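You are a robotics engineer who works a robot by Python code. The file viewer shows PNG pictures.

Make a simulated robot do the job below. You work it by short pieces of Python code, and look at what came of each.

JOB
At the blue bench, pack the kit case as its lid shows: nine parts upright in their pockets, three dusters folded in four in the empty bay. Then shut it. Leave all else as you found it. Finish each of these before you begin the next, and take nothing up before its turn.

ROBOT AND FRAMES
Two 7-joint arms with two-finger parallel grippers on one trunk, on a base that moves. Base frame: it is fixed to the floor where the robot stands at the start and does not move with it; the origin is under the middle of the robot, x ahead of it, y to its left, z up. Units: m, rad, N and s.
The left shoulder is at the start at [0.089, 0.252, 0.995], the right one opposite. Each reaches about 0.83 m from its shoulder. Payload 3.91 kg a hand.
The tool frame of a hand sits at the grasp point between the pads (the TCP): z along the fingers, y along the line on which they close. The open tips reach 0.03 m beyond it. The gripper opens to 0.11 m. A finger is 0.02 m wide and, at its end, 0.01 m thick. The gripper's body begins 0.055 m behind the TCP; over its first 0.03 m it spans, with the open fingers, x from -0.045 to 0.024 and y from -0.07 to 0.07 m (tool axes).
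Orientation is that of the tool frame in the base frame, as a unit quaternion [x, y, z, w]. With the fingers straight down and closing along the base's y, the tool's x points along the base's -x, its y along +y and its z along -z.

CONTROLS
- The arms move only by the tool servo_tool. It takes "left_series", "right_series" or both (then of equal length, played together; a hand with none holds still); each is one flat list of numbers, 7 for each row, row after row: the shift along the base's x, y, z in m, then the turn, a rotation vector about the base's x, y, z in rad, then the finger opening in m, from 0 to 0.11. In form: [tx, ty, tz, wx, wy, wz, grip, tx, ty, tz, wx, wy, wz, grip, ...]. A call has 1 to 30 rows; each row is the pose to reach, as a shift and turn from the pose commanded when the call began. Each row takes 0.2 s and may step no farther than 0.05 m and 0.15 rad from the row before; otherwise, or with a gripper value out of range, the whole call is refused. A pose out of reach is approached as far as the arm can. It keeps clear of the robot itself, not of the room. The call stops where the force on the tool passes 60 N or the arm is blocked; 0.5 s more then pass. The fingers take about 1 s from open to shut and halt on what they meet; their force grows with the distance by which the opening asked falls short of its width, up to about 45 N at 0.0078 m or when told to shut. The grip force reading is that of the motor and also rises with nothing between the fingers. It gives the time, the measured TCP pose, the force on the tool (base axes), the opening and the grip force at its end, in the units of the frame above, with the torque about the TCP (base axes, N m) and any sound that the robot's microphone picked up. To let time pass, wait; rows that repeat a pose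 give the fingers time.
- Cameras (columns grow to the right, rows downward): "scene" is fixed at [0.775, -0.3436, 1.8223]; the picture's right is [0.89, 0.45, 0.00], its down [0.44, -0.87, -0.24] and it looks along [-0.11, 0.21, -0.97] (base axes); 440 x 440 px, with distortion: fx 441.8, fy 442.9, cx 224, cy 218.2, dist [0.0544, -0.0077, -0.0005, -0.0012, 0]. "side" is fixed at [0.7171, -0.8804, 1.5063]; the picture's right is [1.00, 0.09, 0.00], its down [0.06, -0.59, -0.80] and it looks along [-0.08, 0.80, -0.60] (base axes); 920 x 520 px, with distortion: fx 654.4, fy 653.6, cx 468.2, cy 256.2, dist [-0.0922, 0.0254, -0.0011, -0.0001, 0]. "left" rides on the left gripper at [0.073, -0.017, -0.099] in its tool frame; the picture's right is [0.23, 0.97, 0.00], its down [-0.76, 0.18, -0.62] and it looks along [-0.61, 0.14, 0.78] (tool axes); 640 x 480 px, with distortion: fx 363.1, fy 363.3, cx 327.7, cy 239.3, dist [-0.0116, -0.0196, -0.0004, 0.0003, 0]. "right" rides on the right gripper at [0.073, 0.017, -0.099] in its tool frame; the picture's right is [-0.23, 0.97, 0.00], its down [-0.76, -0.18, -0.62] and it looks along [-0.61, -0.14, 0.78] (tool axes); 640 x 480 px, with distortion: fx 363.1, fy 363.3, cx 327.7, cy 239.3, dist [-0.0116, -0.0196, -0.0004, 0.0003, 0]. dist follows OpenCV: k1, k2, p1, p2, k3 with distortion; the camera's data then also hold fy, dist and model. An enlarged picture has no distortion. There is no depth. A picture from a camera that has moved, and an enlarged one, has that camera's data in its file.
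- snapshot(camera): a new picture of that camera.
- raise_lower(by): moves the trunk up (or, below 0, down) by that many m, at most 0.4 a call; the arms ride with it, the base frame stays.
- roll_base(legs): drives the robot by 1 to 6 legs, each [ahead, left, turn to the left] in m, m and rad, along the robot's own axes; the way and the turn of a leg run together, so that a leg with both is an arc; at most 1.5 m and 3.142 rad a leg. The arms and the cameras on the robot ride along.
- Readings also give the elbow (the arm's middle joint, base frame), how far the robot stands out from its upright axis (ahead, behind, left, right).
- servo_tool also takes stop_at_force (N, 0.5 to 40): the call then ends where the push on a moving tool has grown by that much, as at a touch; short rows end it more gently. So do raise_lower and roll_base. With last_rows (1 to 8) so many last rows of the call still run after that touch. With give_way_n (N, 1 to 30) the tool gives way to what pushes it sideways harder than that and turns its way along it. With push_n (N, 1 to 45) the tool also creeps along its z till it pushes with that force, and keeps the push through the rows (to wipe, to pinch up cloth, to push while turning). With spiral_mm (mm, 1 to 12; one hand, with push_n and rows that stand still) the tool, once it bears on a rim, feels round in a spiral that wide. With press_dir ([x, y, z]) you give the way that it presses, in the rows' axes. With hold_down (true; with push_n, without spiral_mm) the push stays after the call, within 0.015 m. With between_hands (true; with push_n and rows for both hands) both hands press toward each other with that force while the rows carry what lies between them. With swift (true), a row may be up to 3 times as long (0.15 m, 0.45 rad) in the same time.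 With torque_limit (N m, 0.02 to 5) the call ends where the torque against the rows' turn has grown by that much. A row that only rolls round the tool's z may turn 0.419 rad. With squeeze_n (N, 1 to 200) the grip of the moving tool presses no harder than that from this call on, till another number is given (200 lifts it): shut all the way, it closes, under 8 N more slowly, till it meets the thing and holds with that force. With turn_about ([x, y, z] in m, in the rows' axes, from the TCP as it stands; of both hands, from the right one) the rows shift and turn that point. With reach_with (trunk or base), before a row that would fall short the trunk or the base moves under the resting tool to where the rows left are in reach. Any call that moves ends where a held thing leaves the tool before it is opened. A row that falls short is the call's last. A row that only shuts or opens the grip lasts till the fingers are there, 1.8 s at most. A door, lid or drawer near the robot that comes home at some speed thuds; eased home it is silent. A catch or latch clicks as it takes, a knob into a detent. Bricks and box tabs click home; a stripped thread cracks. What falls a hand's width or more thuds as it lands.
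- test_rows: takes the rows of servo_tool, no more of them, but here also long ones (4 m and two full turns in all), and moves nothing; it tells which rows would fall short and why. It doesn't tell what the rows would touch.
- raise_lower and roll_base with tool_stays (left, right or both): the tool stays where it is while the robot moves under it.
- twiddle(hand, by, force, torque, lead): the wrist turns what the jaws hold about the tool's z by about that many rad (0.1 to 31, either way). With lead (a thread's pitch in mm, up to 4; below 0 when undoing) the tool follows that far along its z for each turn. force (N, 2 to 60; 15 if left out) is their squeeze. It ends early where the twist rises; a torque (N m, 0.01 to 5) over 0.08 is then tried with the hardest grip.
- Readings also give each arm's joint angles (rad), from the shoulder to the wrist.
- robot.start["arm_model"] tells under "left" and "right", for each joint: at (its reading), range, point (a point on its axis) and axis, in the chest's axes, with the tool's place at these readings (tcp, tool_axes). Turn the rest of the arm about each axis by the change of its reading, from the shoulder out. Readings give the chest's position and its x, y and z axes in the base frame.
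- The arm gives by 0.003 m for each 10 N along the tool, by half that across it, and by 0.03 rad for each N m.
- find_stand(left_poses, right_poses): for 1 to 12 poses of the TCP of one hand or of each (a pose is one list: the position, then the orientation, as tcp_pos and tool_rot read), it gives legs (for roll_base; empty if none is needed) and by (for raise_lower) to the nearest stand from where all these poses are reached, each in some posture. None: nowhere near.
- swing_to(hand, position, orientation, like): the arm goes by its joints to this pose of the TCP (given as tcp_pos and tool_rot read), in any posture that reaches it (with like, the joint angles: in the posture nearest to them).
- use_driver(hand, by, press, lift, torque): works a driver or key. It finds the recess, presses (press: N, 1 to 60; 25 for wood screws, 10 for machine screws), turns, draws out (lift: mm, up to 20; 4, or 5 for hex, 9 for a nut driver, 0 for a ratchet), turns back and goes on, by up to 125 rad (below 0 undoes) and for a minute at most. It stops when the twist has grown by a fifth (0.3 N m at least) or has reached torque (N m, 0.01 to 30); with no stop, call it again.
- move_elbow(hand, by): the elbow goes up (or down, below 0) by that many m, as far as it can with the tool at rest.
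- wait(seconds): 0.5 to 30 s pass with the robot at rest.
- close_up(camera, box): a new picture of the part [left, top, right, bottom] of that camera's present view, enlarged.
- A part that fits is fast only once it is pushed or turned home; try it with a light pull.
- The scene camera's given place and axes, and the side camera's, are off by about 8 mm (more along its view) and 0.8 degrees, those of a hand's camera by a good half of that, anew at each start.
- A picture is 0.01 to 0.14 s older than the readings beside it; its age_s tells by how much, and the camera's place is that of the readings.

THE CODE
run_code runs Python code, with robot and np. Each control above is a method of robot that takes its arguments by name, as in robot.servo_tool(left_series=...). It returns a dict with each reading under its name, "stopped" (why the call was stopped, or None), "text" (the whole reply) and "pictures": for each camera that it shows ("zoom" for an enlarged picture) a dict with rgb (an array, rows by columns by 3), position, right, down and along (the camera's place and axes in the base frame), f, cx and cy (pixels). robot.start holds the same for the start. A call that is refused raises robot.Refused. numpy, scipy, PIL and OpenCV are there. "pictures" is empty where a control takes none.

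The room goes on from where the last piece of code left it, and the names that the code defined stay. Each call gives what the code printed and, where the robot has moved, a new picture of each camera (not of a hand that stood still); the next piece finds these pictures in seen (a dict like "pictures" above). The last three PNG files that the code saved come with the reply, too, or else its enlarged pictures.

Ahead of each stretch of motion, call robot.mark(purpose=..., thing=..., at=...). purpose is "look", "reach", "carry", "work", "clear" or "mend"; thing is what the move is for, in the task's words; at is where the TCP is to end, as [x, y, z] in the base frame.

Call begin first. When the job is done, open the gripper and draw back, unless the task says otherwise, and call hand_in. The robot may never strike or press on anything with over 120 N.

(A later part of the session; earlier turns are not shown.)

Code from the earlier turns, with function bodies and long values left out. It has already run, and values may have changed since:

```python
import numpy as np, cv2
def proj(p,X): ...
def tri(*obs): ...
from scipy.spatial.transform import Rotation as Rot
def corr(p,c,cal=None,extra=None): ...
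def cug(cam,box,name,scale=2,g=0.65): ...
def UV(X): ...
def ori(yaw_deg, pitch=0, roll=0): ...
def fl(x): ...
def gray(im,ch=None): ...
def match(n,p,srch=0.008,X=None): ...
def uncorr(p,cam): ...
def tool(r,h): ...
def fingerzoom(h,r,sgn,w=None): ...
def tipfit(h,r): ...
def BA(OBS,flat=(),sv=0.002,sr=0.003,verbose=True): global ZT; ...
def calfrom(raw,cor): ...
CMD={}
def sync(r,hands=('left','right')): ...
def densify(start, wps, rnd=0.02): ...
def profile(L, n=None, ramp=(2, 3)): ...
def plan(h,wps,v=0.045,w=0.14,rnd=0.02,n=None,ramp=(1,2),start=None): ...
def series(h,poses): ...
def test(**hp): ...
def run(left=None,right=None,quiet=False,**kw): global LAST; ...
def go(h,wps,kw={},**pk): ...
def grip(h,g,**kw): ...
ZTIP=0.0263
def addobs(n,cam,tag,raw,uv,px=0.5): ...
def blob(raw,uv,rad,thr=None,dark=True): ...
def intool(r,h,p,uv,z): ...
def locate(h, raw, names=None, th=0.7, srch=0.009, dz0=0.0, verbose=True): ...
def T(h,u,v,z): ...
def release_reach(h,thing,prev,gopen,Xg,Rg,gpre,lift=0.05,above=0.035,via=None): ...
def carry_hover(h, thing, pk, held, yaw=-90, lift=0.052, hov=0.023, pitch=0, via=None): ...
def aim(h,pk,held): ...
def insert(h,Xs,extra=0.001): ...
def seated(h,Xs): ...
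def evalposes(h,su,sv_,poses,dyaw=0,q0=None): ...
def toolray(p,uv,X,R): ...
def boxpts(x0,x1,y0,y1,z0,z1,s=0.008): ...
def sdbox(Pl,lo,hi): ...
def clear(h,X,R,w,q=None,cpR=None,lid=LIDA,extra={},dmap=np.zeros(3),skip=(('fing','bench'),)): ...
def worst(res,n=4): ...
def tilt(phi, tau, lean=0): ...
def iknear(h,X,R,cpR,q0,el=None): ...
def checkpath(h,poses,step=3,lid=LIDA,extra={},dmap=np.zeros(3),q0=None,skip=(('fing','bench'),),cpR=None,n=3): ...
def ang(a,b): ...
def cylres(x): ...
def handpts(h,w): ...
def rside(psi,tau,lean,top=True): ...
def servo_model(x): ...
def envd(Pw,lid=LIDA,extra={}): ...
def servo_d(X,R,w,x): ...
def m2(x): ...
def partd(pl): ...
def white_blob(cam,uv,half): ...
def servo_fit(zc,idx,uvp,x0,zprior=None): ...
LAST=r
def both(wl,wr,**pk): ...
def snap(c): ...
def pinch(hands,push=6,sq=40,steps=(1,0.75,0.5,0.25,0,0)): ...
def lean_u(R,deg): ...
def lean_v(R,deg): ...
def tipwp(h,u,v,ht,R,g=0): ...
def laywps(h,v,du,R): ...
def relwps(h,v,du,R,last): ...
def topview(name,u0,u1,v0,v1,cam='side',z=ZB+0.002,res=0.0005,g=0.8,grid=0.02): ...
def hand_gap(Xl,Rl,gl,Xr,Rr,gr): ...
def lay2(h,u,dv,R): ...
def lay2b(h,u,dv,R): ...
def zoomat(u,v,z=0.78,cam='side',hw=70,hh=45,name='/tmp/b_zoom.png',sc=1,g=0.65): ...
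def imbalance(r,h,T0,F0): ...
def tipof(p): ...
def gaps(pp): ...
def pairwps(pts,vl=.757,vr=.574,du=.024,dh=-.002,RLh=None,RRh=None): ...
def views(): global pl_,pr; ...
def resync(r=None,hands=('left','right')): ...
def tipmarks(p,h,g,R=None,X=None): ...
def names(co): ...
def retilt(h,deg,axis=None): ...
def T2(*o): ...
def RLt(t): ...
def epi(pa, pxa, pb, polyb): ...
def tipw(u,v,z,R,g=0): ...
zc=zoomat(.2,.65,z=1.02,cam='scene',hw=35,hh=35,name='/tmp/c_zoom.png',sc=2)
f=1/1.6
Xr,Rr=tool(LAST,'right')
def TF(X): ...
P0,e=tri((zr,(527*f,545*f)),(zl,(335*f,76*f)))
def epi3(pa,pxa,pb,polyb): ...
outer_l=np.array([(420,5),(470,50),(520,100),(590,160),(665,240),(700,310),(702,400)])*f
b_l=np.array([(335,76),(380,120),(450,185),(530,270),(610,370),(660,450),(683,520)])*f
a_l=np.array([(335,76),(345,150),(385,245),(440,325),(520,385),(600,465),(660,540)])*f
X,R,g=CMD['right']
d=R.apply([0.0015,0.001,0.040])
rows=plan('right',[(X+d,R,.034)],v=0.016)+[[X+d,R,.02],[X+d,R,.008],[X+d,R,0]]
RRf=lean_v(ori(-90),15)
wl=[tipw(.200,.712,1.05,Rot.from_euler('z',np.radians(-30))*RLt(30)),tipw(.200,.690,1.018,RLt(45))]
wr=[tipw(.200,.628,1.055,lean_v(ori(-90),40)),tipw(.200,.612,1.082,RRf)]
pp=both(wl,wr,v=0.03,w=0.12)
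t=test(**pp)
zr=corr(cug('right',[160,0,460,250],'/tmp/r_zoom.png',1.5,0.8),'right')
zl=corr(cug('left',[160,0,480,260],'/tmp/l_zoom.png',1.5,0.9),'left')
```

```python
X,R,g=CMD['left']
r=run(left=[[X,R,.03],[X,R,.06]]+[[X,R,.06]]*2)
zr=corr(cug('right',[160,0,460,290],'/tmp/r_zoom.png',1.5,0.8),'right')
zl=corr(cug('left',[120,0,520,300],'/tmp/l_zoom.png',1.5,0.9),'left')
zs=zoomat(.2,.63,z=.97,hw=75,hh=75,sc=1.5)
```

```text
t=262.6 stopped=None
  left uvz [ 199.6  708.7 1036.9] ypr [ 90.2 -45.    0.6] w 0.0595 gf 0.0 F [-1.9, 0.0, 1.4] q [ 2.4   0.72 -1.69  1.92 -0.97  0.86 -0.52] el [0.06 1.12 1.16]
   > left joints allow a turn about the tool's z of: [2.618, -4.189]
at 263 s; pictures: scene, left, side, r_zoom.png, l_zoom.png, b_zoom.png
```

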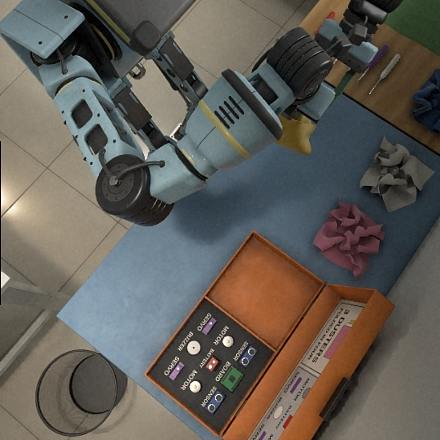

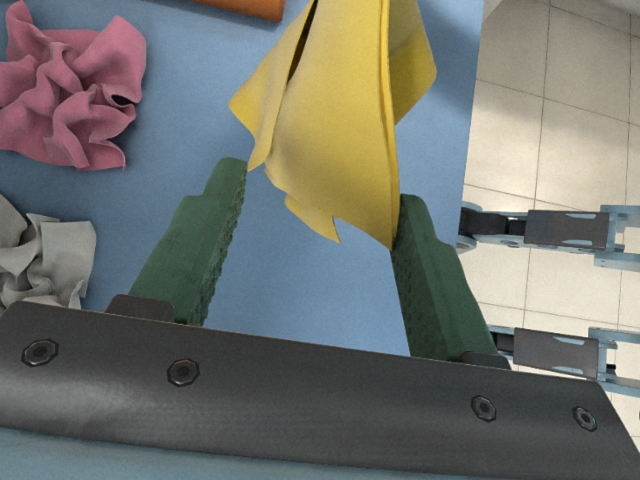

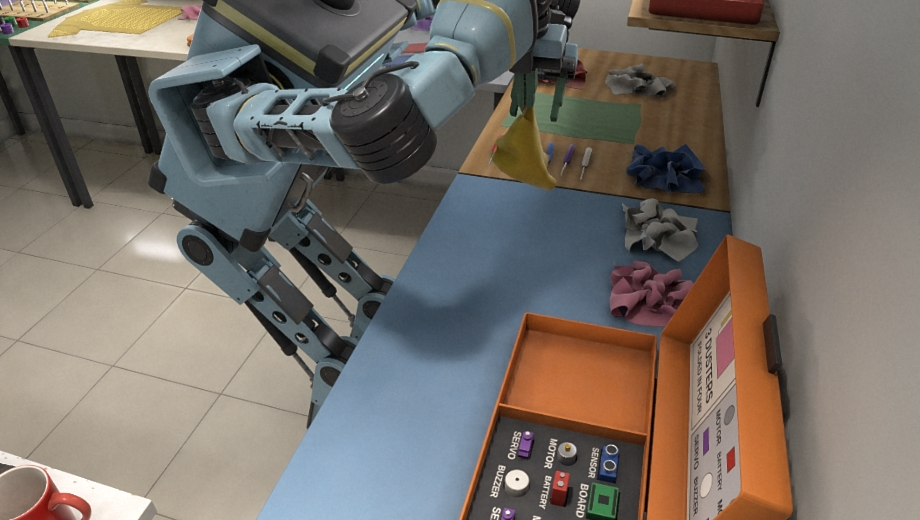

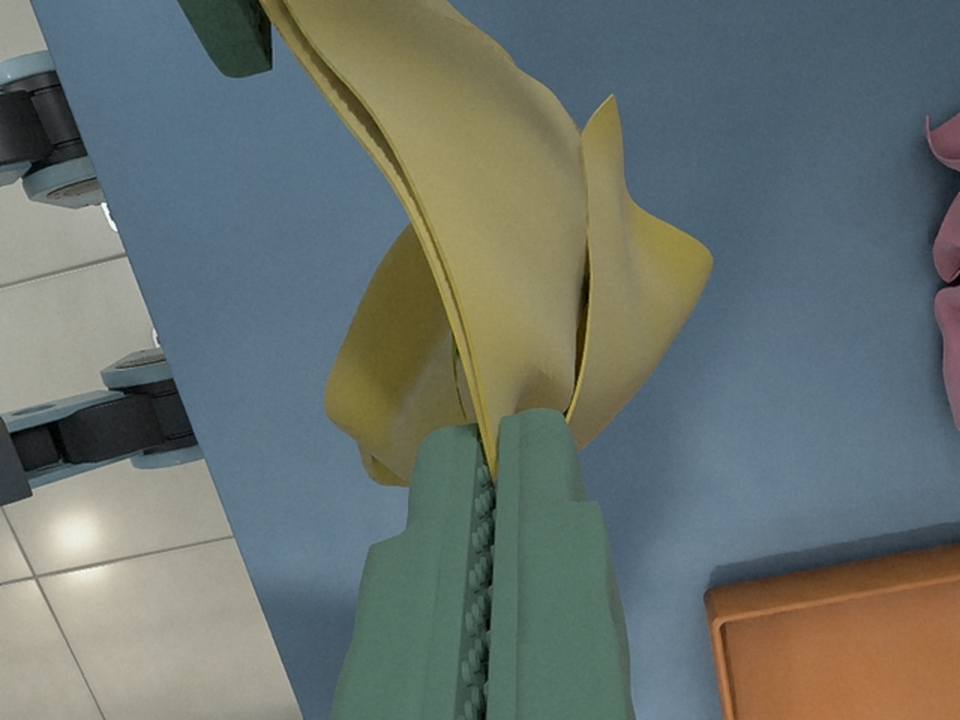

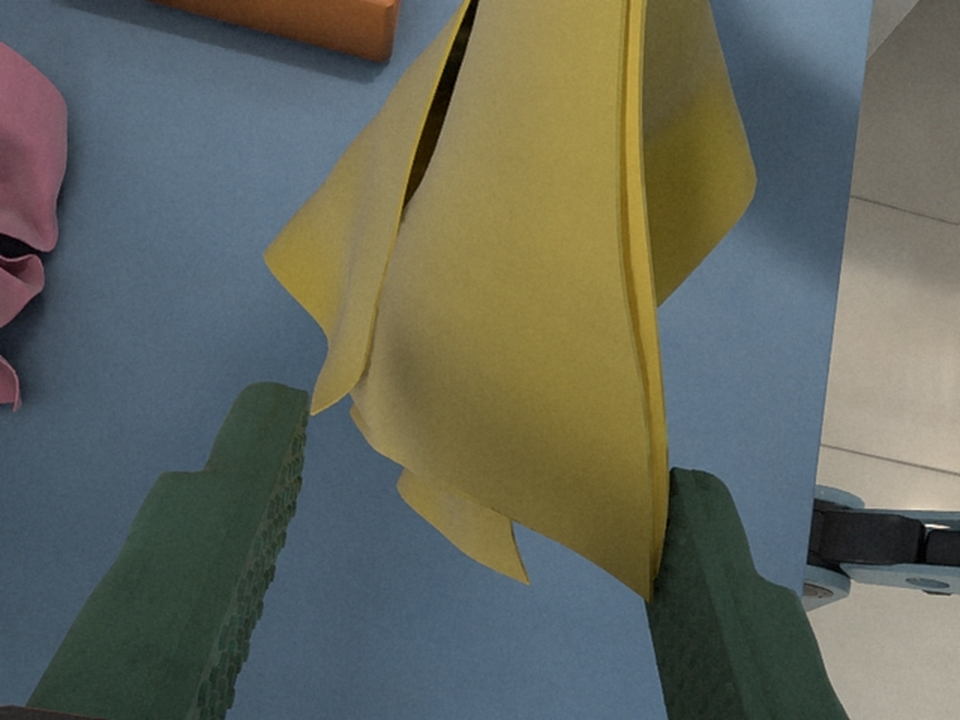

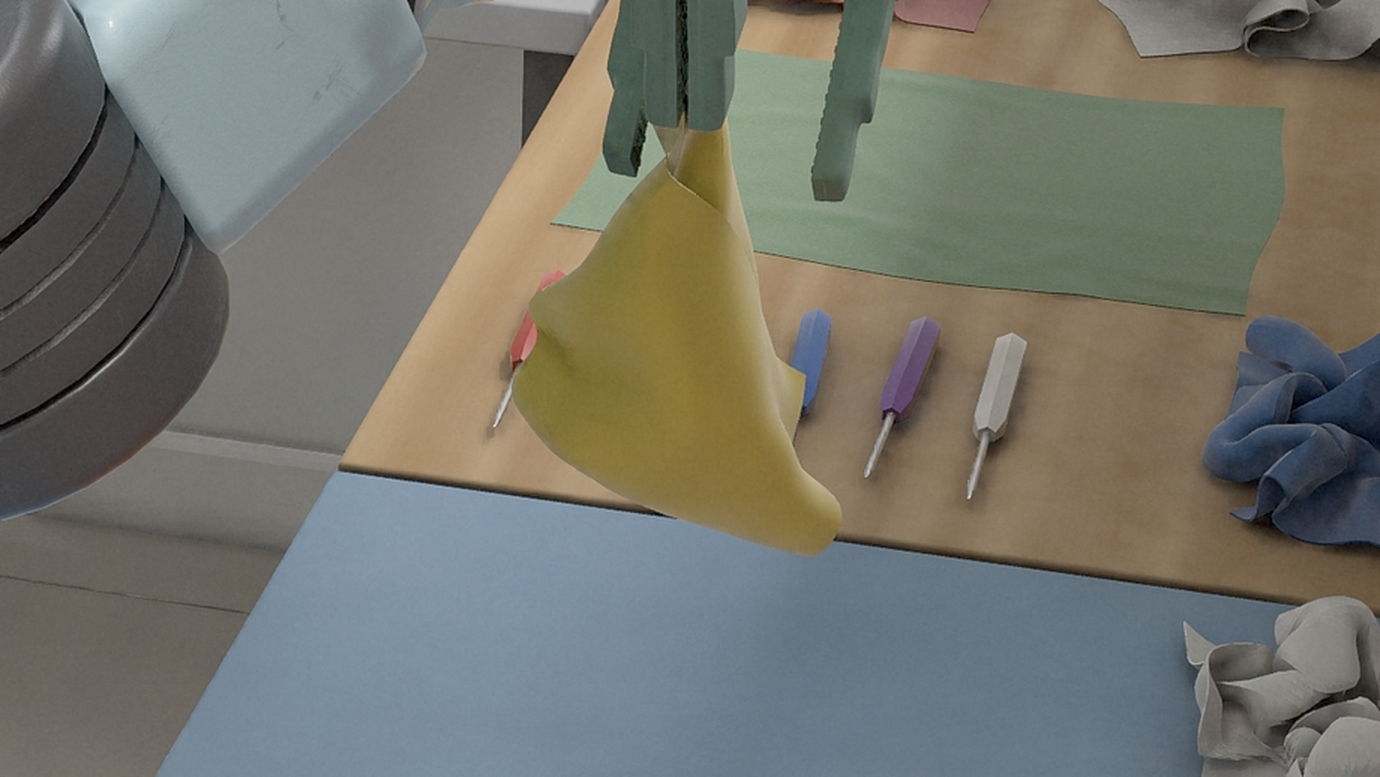

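```python
f=1/1.5; Xl,Rl=tool(LAST,'left')
def TL(X): return np.round(Rl.inv().apply(X-Xl)*1000,1)
Ca,e=tri((zr,(611*f,97*f)),(zl,(312*f,413*f))); print('c_a',np.round(UV(Ca)*1000),e,TL(Ca),T2((zr,(611*f,97*f)),(zs,(803*f,375*f))))
top_l=np.array([(312,413),(340,397),(362,375),(380,300),(402,220),(425,130),(465,5)])*f
side_l=np.array([(312,413),(322,380),(328,343),(300,300),(264,257)])*f
for px in[(597,112),(582,135),(586,200),(590,280)]:
    X=epi3(zr,(px[0]*f,px[1]*f),zl,top_l); print('top',np.round(UV(X)*1000),TL(X))
for px in[(620,140),(626,190),(665,222),(712,260)]:
    X=epi3(zr,(px[0]*f,px[1]*f),zl,side_l); print('side',np.round(UV(X)*1000),TL(X))
in_l=np.array([(652,598),(580,548),(500,512),(410,470),(360,425),(352,395)])*f
for px in[(470,22),(520,68),(560,100),(580,130)]:
    X=epi3(zr,(px[0]*f,px[1]*f),zl,in_l); print('inner a side edge',np.round(UV(X)*1000),TL(X))
```

```text
c_a [232. 670. 969.] [0.0017, 0.0017] [-20.6 -33.6  75.7] (array([231., 670., 959.]), [0.0003, 0.0003])
top [227. 666. 980.] [ -9.8 -27.5  70. ]
top [ 222.  660. 1017.] [ 20.4 -22.7  48.4]
top [ 220.  648. 1024.] [ 34.1 -21.2  51.8]
top [ 218.  634. 1034.] [ 51.4 -19.2  54.9]
side [232. 659. 982.] [ -3.7 -32.6  73.9]
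side [233. 648. 953.] [-16.2 -34.5 101.9]
side [241. 637. 939.] [-18.3 -42.9 119.7]
side [254. 623. 931.] [-13.8 -55.7 134.7]
inner a side edge [203. 688. 998.] [-12.2  -3.5  42.2]
inner a side edge [210. 680. 974.] [-23.9 -11.2  64.7]
inner a side edge [218. 672. 963.] [-26.6 -19.4  78.4]
inner a side edge [222. 665. 945.] [-34.3 -23.3  95.5]
at 263 s; pictures: none, as the robot has not moved
```

```python
zl_old=zl
wl=[tipw(.200,.722,1.02,RLt(52),.066),tipw(.212,.712,.975,RLt(70),.066)]
pl=plan('left',wl,v=0.025,w=0.12); t=test(left=pl); print(t); checkpath('left',pl,3); assert 'every row' in t
robot.mark(purpose='mend',thing='yellow duster',at=fl(pl[-1][0]))
r=run(left=pl); resync()
zr=corr(cug('right',[200,0,460,230],'/tmp/r_zoom.png',1.5,0.8),'right')
zl=corr(cug('left',[170,0,490,240],'/tmp/l_zoom.png',1.5,0.9),'left')
```

```text
every row is in reach
0 [ 200.  725. 1037.] e0.000 m0.56 el [0.05 1.14 1.15] [('wrist-shelf', 75), ('body-shelf', 91), ('fore-shelf', 95)]
3 [210. 738. 992.] e0.000 m0.57 el [0.03 1.16 1.07] [('wrist-shelf', 75), ('body-shelf', 88), ('cam-shelf', 96)]
4 [212. 737. 984.] e0.000 m0.58 el [0.03 1.16 1.05] [('wrist-shelf', 81), ('body-shelf', 92), ('cam-shelf', 93)]
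t=264.6 stopped=None
  left uvz [212.8 736.8 983.4] ypr [ 90.  -69.6  -0.2] w 0.0655 gf 0.1 F [-2.8, 0.3, 1.5] q [ 1.93  0.9  -1.47  1.93 -0.74  0.64 -1.04] el [0.03 1.16 1.05]
   > left joints allow a turn about the tool's z of: [2.269, -5.236]
at 265 s; pictures: scene, left, side, r_zoom.png, l_zoom.png
```

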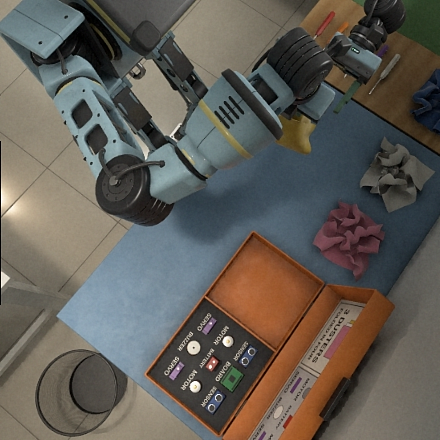

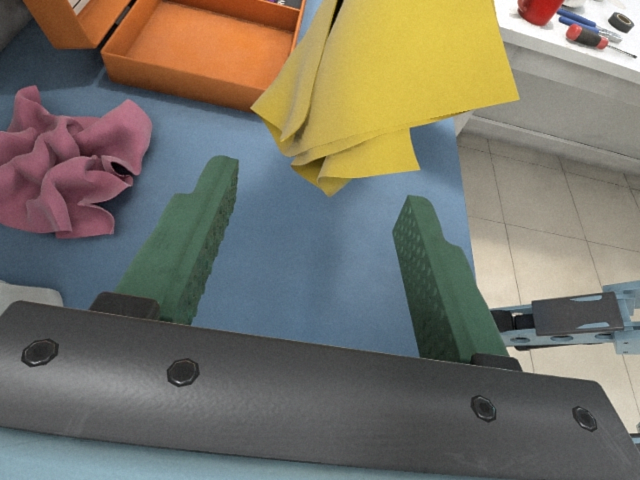

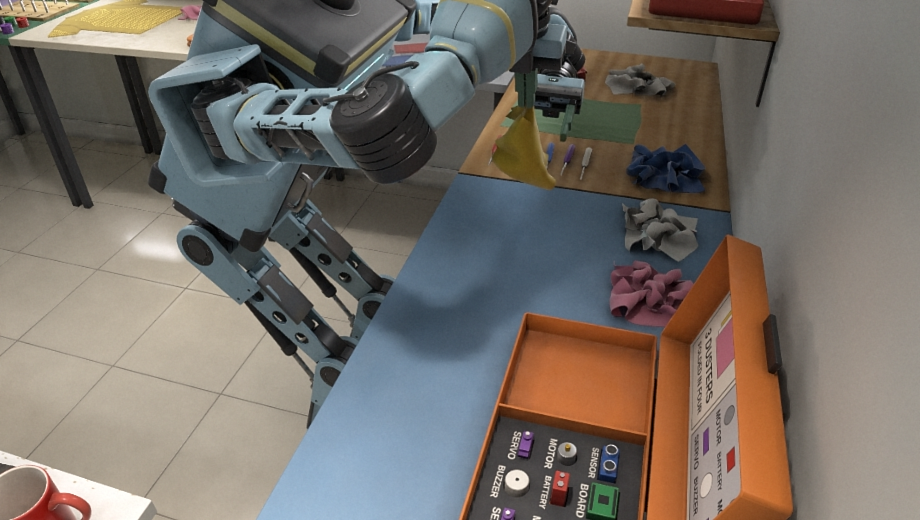

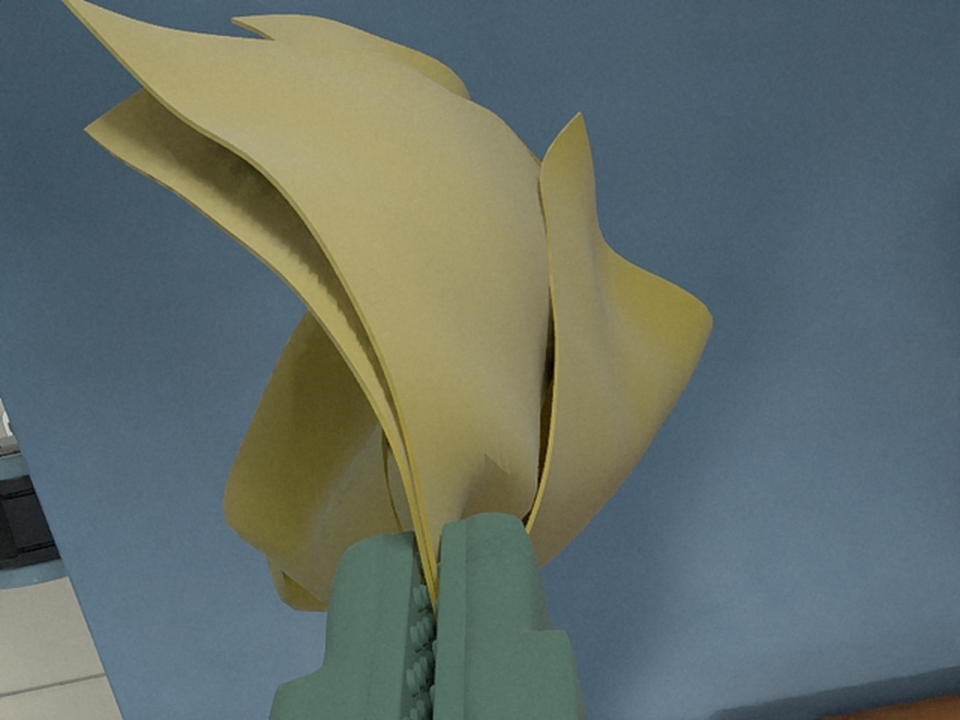

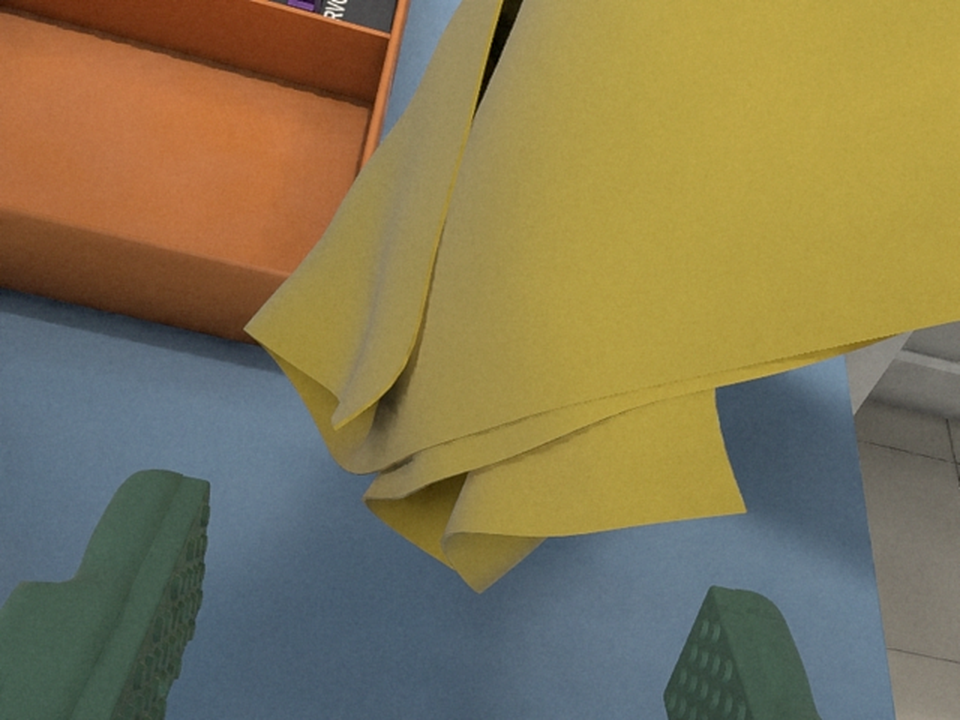

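```python
f=1/1.5; Xl,Rl=tool(LAST,'left')
def rep(nm,X): print(nm,np.round(UV(X)*1000),TL(X))
Ca=tri((zr,(580*f,113*f)),(zl,(336*f,429*f)))[0]; rep('c_a',Ca)
Cb=tri((zr,(232*f,19*f)),(zl,(745*f,512*f)))[0]; rep('c_b',Cb)
bs_l=np.array([(745,512),(660,524),(550,535),(480,533),(450,537),(443,552),(455,570),(480,592)])*f
for px in[(280,15),(330,22),(400,45),(450,70),(468,92)]: rep('outer b side',epi3(zr,(px[0]*f,px[1]*f),zl,bs_l))
in_l=np.array([(960,322),(800,352),(650,385),(520,415),(420,452),(380,472),(350,470)])*f
for px in[(150,30),(270,40),(370,52),(440,80),(500,115),(540,165)]: rep('inner a side',epi3(zr,(px[0]*f,px[1]*f),zl,in_l))
top_l=np.array([(336,429),(380,398),(408,360),(430,280),(455,180),(500,10)])*f
for px in[(560,138),(542,165),(548,250)]: rep('outer a top',epi3(zr,(px[0]*f,px[1]*f),zl,top_l))
side_l=np.array([(336,429),(338,398),(300,370),(246,329)])*f
for px in[(592,160),(600,240),(660,280),(712,320)]: rep('outer a side',epi3(zr,(px[0]*f,px[1]*f),zl,side_l))
```

```text
c_a [232. 671. 961.] [  1.3 -19.1  69.4]
c_b [174. 697. 987.] [17.5 39.  35.9]
outer b side [180. 697. 985.] [15.2 32.8 37.1]
outer b side [188. 695. 978.] [ 9.7 25.2 41.2]
outer b side [199. 690. 967.] [ 0.9 14.3 49.5]
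outer b side [207. 685. 959.] [-5.1  6.2 57.3]
outer b side [209. 681. 953.] [-9.2  3.8 62.9]
inner a side [ 165.  693. 1019.] [48.6 47.6 29. ]
inner a side [ 181.  689. 1006.] [37.9 31.8 36.5]
inner a side [196. 686. 994.] [27.2 17.4 44.1]
inner a side [206. 681. 981.] [17.7  7.2 53.4]
inner a side [215. 674. 966.] [ 5.6 -2.2 64.8]
inner a side [221. 665. 950.] [-6.1 -8.1 79.4]
outer a top [226. 667. 969.] [ 10.7 -13.   70.3]
outer a top [ 222.  660. 1019.] [59.6 -8.8 59.4]
outer a top [ 221.  648. 1015.] [60.2 -7.6 72.5]
outer a side [233. 663. 952.] [ -3.6 -19.9  80.2]
outer a side [233. 647. 936.] [-12.9 -19.9 100.4]
outer a side [244. 636. 939.] [ -6.7 -30.5 110.2]
outer a side [255. 625. 935.] [ -6.6 -41.3 122.5]
at 265 s; pictures: none, as the robot has not moved
```

```python
Rs=RLt(82)
wl=[tipw(.214,.700,.960,Rs,.068),tipw(.215,.653,.958,Rs,.066)]
pl=plan('left',wl,v=0.022,w=0.12)
pl+=[list(tipw(.218,.653,.958,Rs,.04)),list(tipw(.219,.653,.958,Rs,.016))]
pull=[tipw(.220,.690,.915,RLt(85),0),tipw(.222,.735,.882,RLt(85),0),tipw(.222,.748,.868,RLt(85),0)]
pu=plan('left',pull,v=0.02,start=pl[-1][:2]+[0])
t=test(left=pl+pu); print(t); checkpath('left',pl+pu,4); assert 'every row' in t
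robot.mark(purpose='mend',thing='yellow duster',at=fl(pl[-1][0]))
r=run(left=pl,quiet=True)
r=grip('left',0,squeeze_n=3)
zr=corr(cug('right',[200,0,460,230],'/tmp/r_zoom.png',1.5,0.8),'right')
zl=corr(cug('left',[170,20,490,260],'/tmp/l_zoom.png',1.5,0.9),'left')
```

```text
every row is in reach
0 [213. 733. 976.] e0.000 m0.59 el [0.03 1.16 1.03] [('wrist-shelf', 92), ('cam-shelf', 94), ('body-shelf', 101)]
4 [215. 679. 962.] e0.000 m0.65 el [0.05 1.13 0.99] [('wrist-shelf', 119), ('cam-shelf', 128), ('fore-shelf', 131)]
8 [220. 700. 937.] e0.000 m0.69 el [0.03 1.13 0.97] [('cam-shelf', 125), ('body-bench', 129), ('fore-bench', 133)]
12 [222. 757. 886.] e0.000 m0.78 el [-0.01  1.15  0.94] [('body-bench', 77), ('fore-bench', 83), ('wrist-bench', 85)]
14 [222. 774. 870.] e0.000 m0.82 el [-0.01  1.16  0.94] [('body-bench', 61), ('wrist-bench', 69), ('fore-bench', 70)]
t=269.5 stopped=None
  left uvz [218.7 678.8 961.5] ypr [ 91.3 -82.    1.5] w 0.0035 gf 6.8 F [-2.7, 0.3, 1.5] q [ 1.71  0.74 -1.36  1.85 -0.61  0.52 -1.29] el [0.05 1.12 0.99]
   > left joints allow a turn about the tool's z of: [2.094, -5.585]
at 270 s; pictures: scene, left, side, r_zoom.png, l_zoom.png
```

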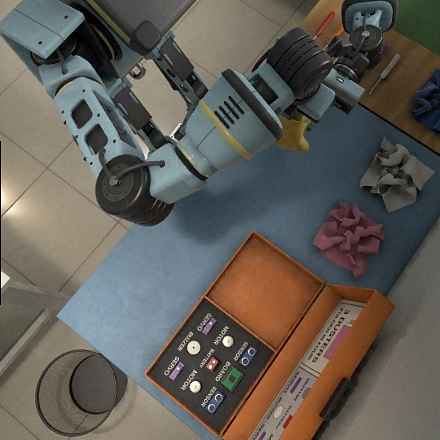

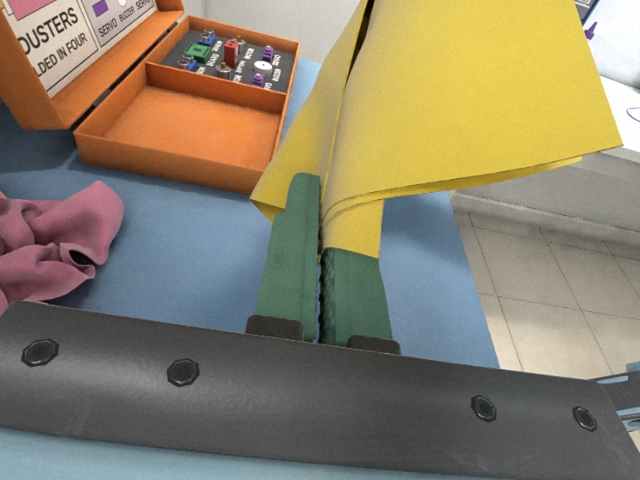

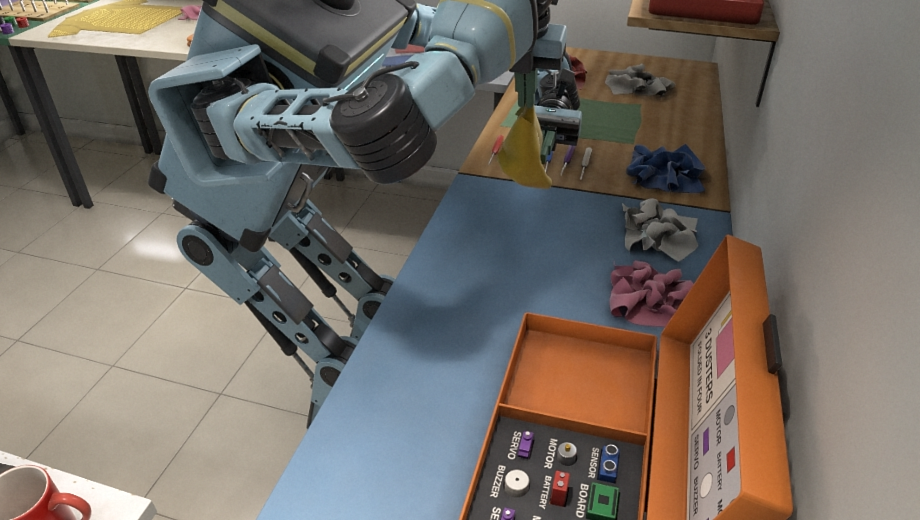

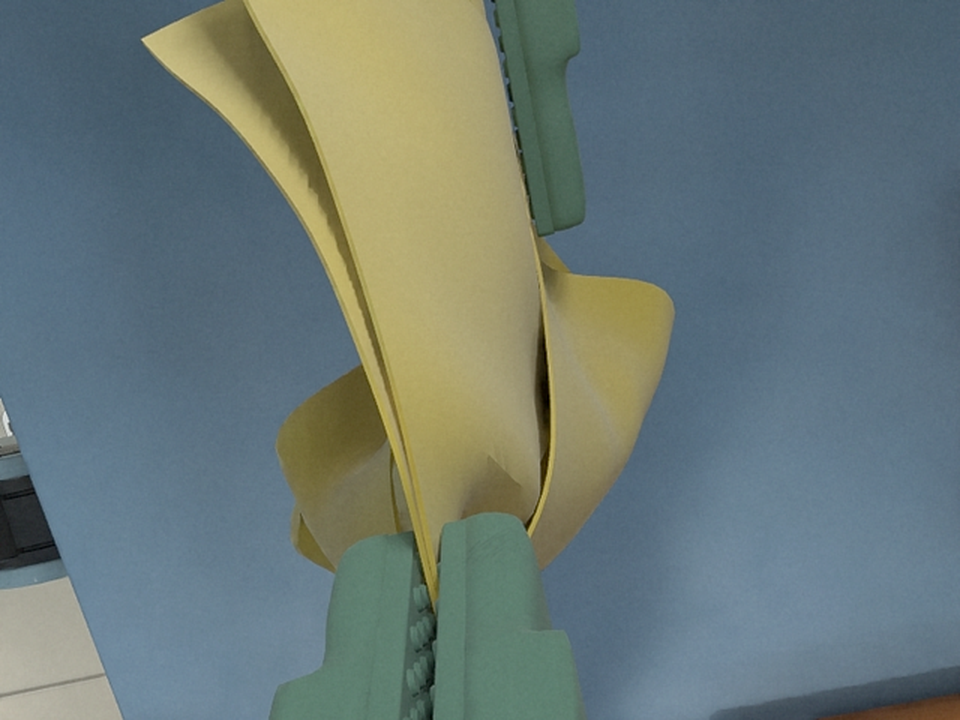

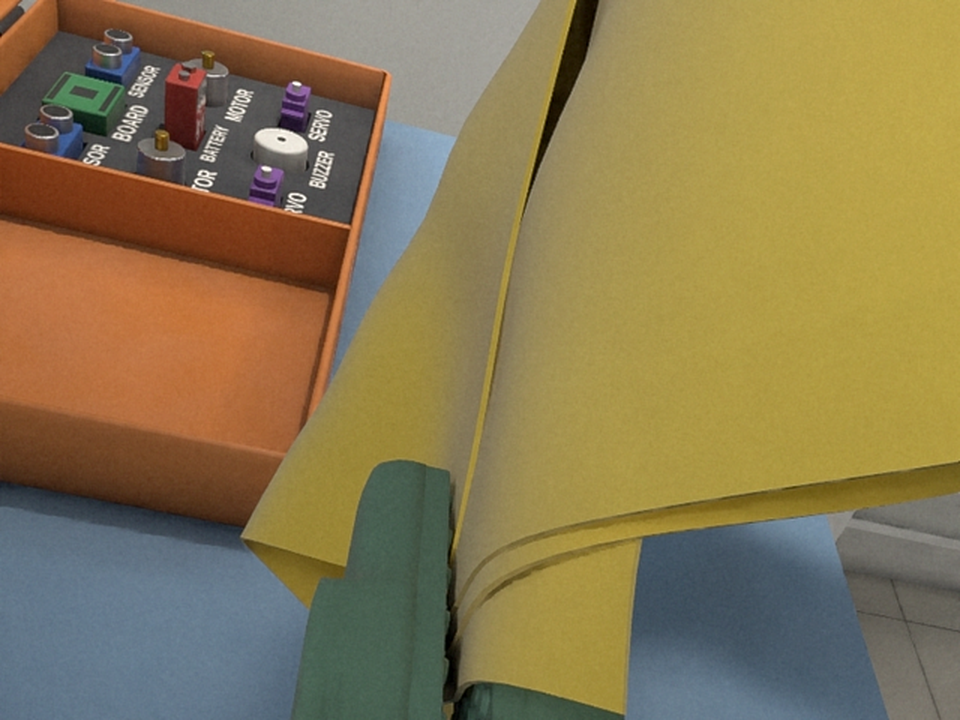

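```python
r=go('left',[tipw(.220,.685,.920,RLt(84),0)],kw=dict(stop_at_force=18),v=0.01)
print(r['right_contact_force'],r['right_gripper_width'],r['right_finger_force'])
zr=corr(cug('right',[200,0,460,230],'/tmp/r_zoom.png',1.5,0.8),'right')
zs=zoomat(.2,.65,z=.95,hw=75,hh=75,sc=1.5)
```

```text
t=272.3 stopped=None
  left uvz [219.6 710.8 924.3] ypr [ 89.8 -84.3   0.1] w 0.0035 gf 4.7 F [-3.9, -1.6, 5.9] q [ 1.54  0.78 -1.26  1.8  -0.56  0.62 -1.46] el [0.02 1.14 0.96]
   > left joints allow a turn about the tool's z of: [1.92, -5.585]
[0.7, 1.6, -4.4] 0.0021 44.9
at 273 s; pictures: scene, left, side, r_zoom.png, b_zoom.png
```

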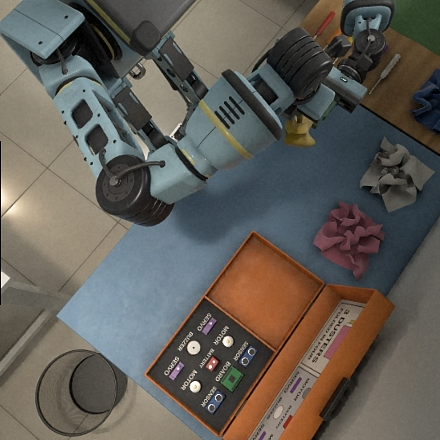

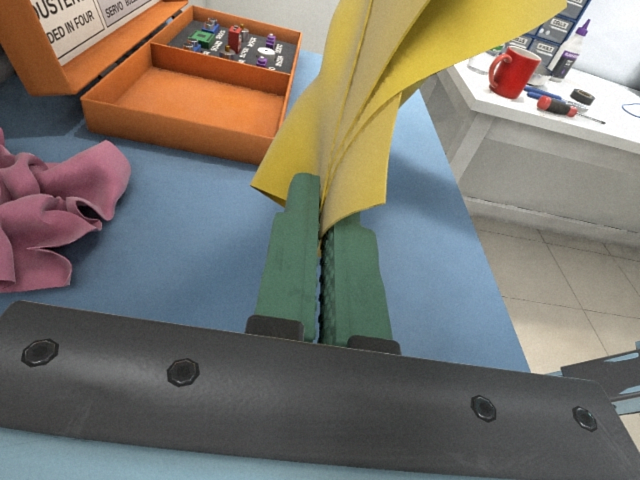

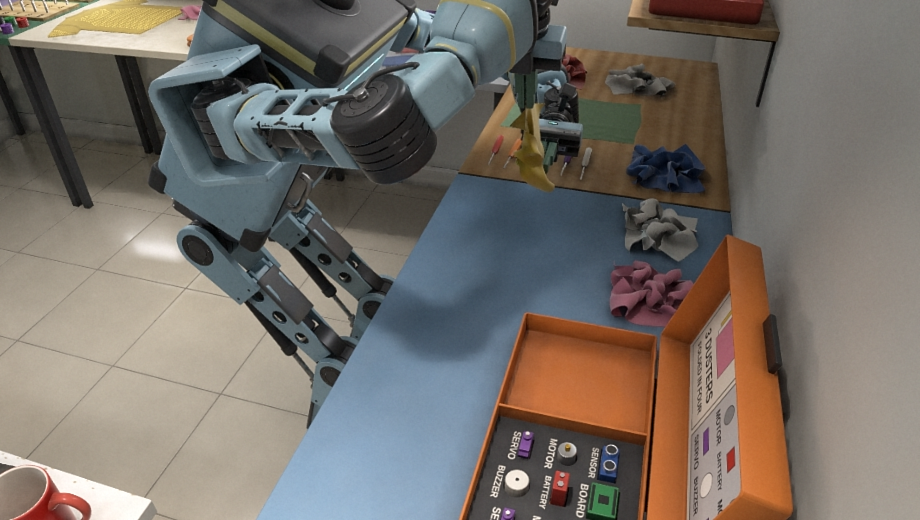

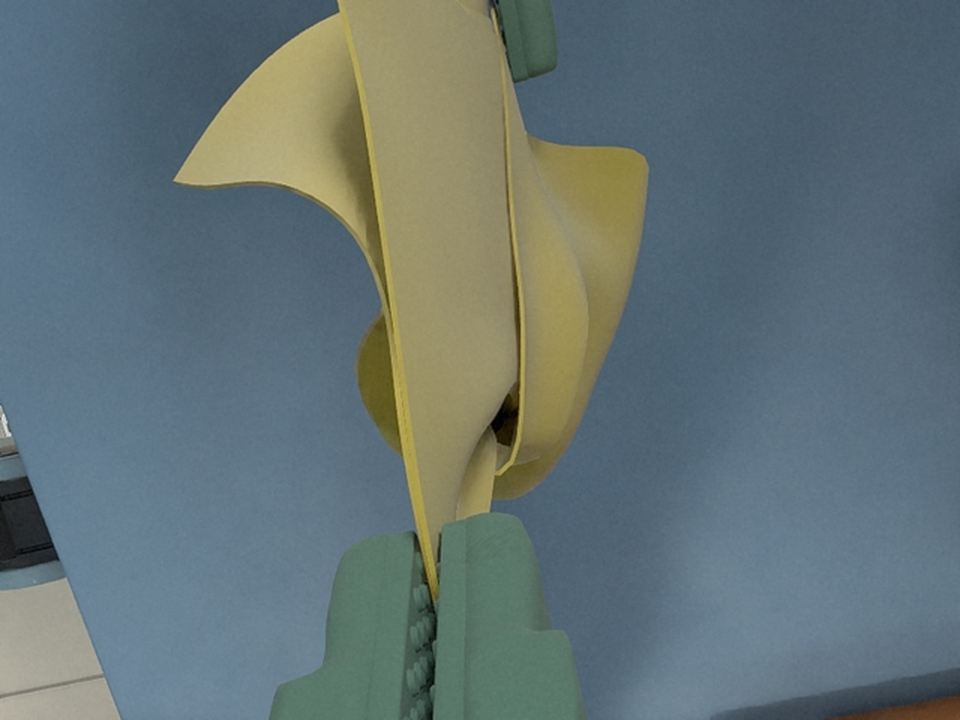

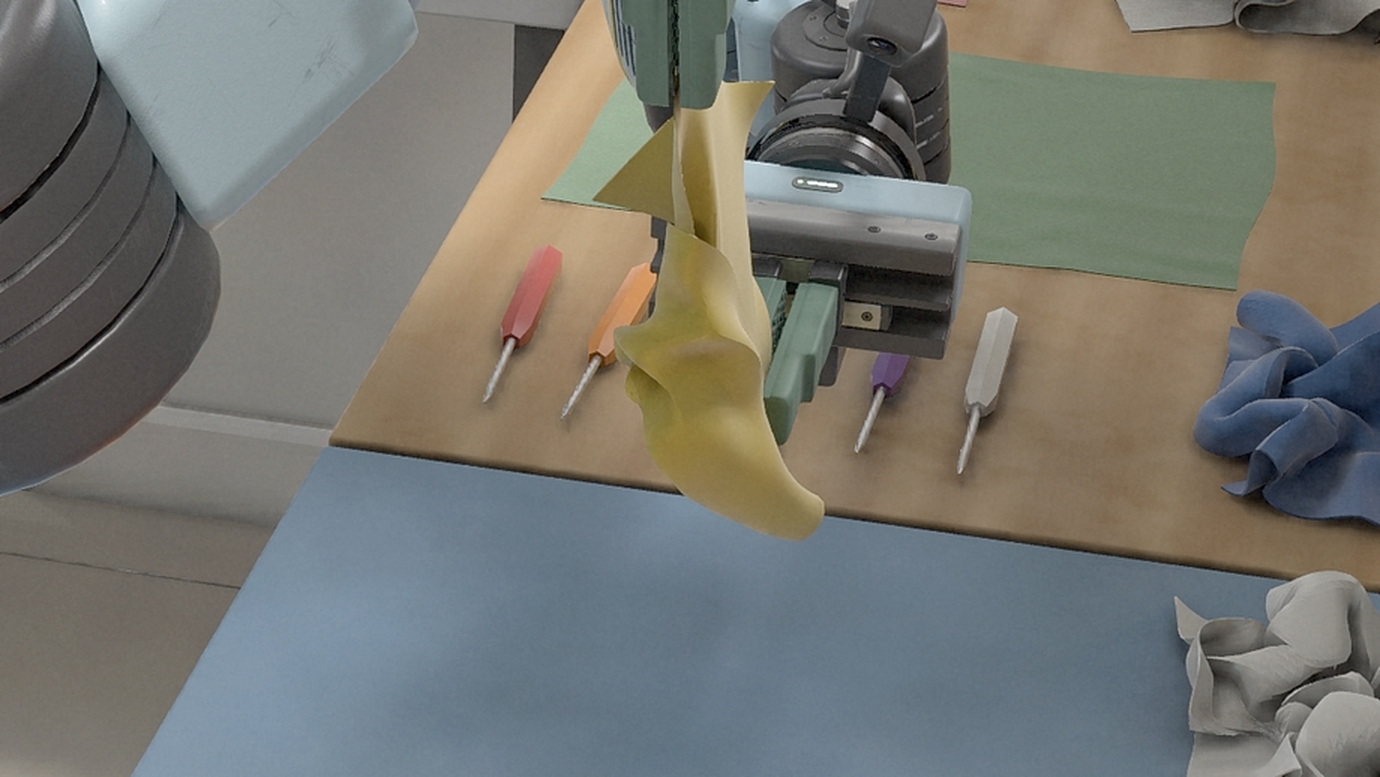

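```python
r=go('left',[tipw(.221,.728,.890,RLt(86),0)],kw=dict(stop_at_force=14),v=0.01)
print(r['right_contact_force'],r['right_gripper_width'],r['right_finger_force'])
zr=corr(cug('right',[200,0,460,230],'/tmp/r_zoom.png',1.5,0.8),'right')
zs=zoomat(.2,.65,z=.95,hw=75,hh=75,sc=1.5)
```

```text
t=275.3 stopped=None
  left uvz [220.3 752.9 893.5] ypr [ 85.2 -86.3  -4.8] w 0.0024 gf 6.0 F [-4.0, -2.6, 5.9] q [ 1.41  0.84 -1.19  1.74 -0.47  0.74 -1.63] el [-0.    1.15  0.94]
   > left joints allow a turn about the tool's z of: [1.745, -5.585]
[0.9, 2.5, -4.6] 0.0021 45.1
at 276 s; pictures: scene, left, side, r_zoom.png, b_zoom.png
```

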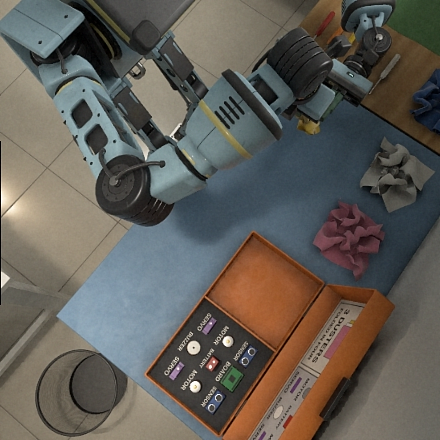

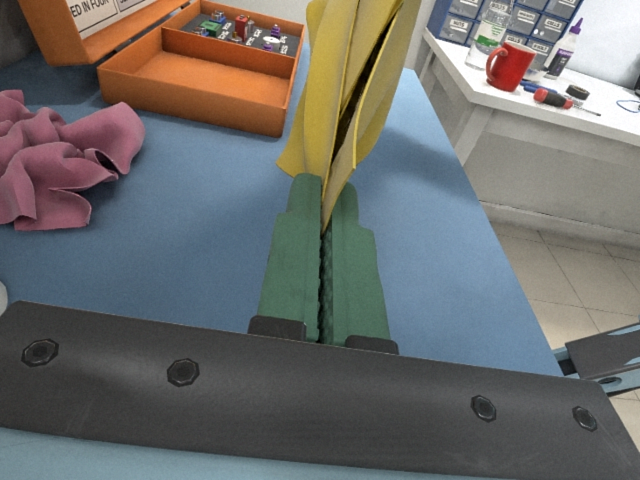

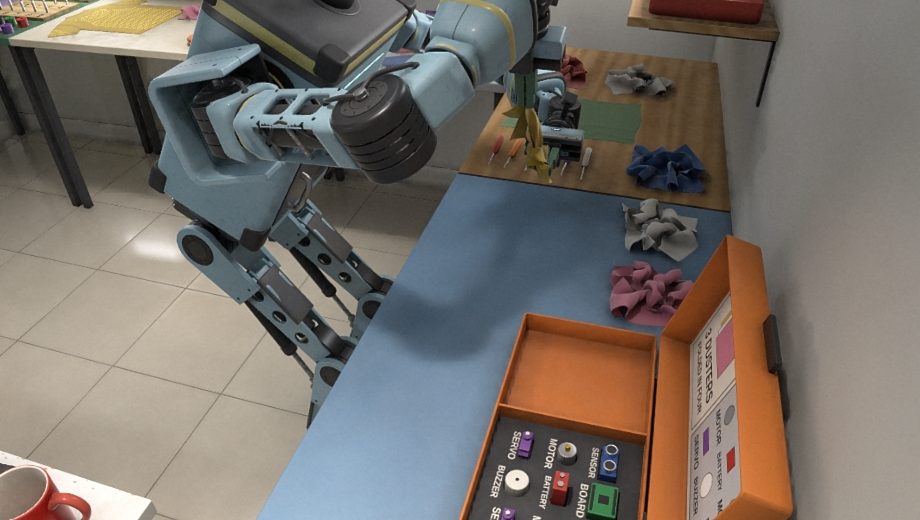

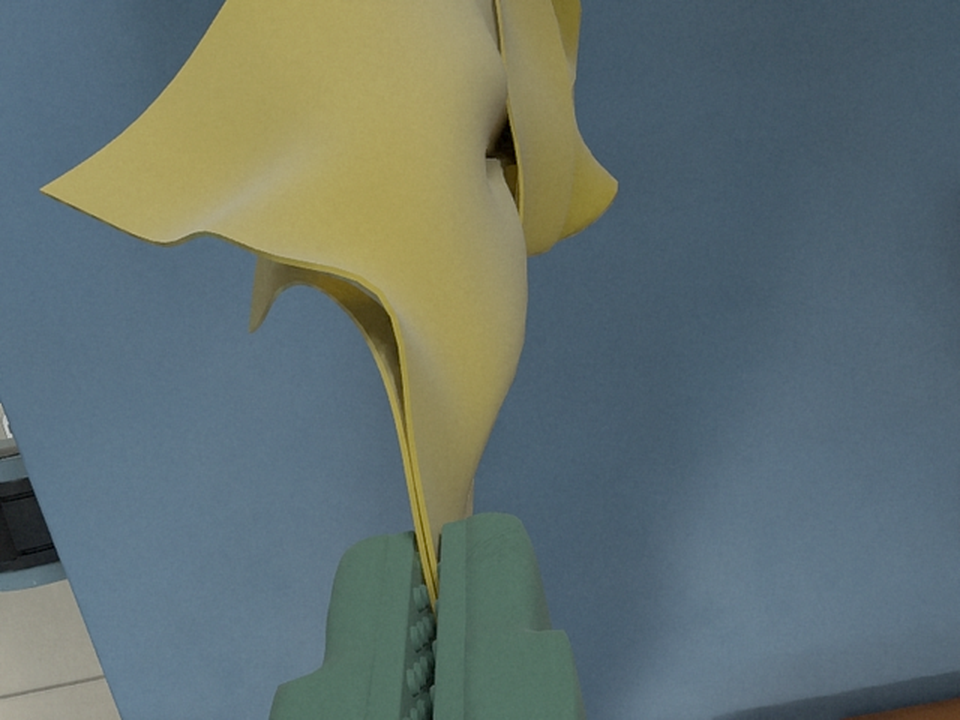

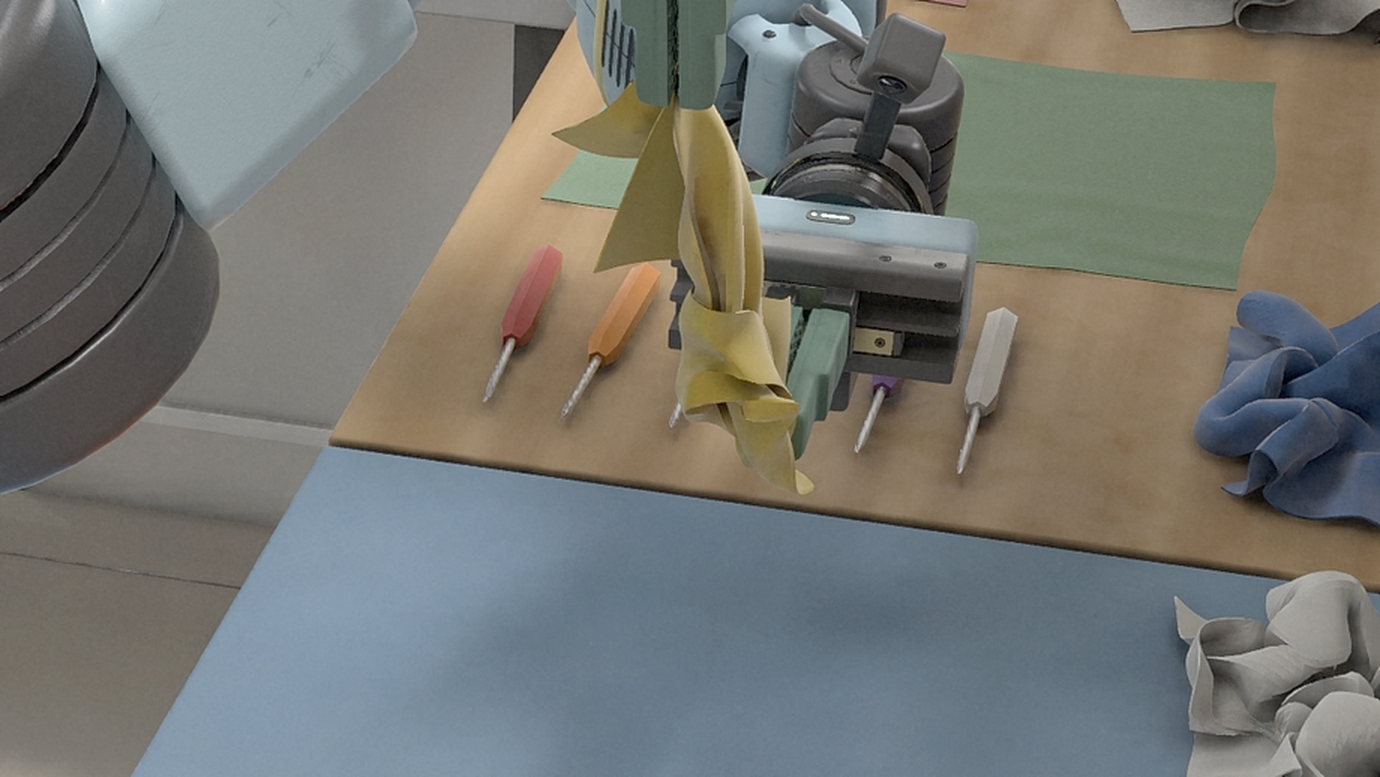

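```python
r=go('left',[tipw(.221,.765,.868,RLt(86),0)],kw=dict(stop_at_force=10),v=0.01)
print(r['right_contact_force'],r['right_gripper_width'],r['right_finger_force'])
zs=zoomat(.2,.67,z=.93,hw=60,hh=60,sc=1.5)
```

```text
t=278.4 stopped=None
  left uvz [221.4 790.9 869.6] ypr [ 90.5 -86.4   0.7] w 0.0018 gf 1.9 F [-3.0, -0.9, 2.9] q [ 1.35  0.88 -1.15  1.67 -0.44  0.85 -1.7 ] el [-0.02  1.16  0.94]
   > left joints allow a turn about the tool's z of: [1.745, -5.585]
[0.4, 0.9, -2.0] 0.0021 44.7
at 280 s; pictures: scene, left, side, b_zoom.png
```

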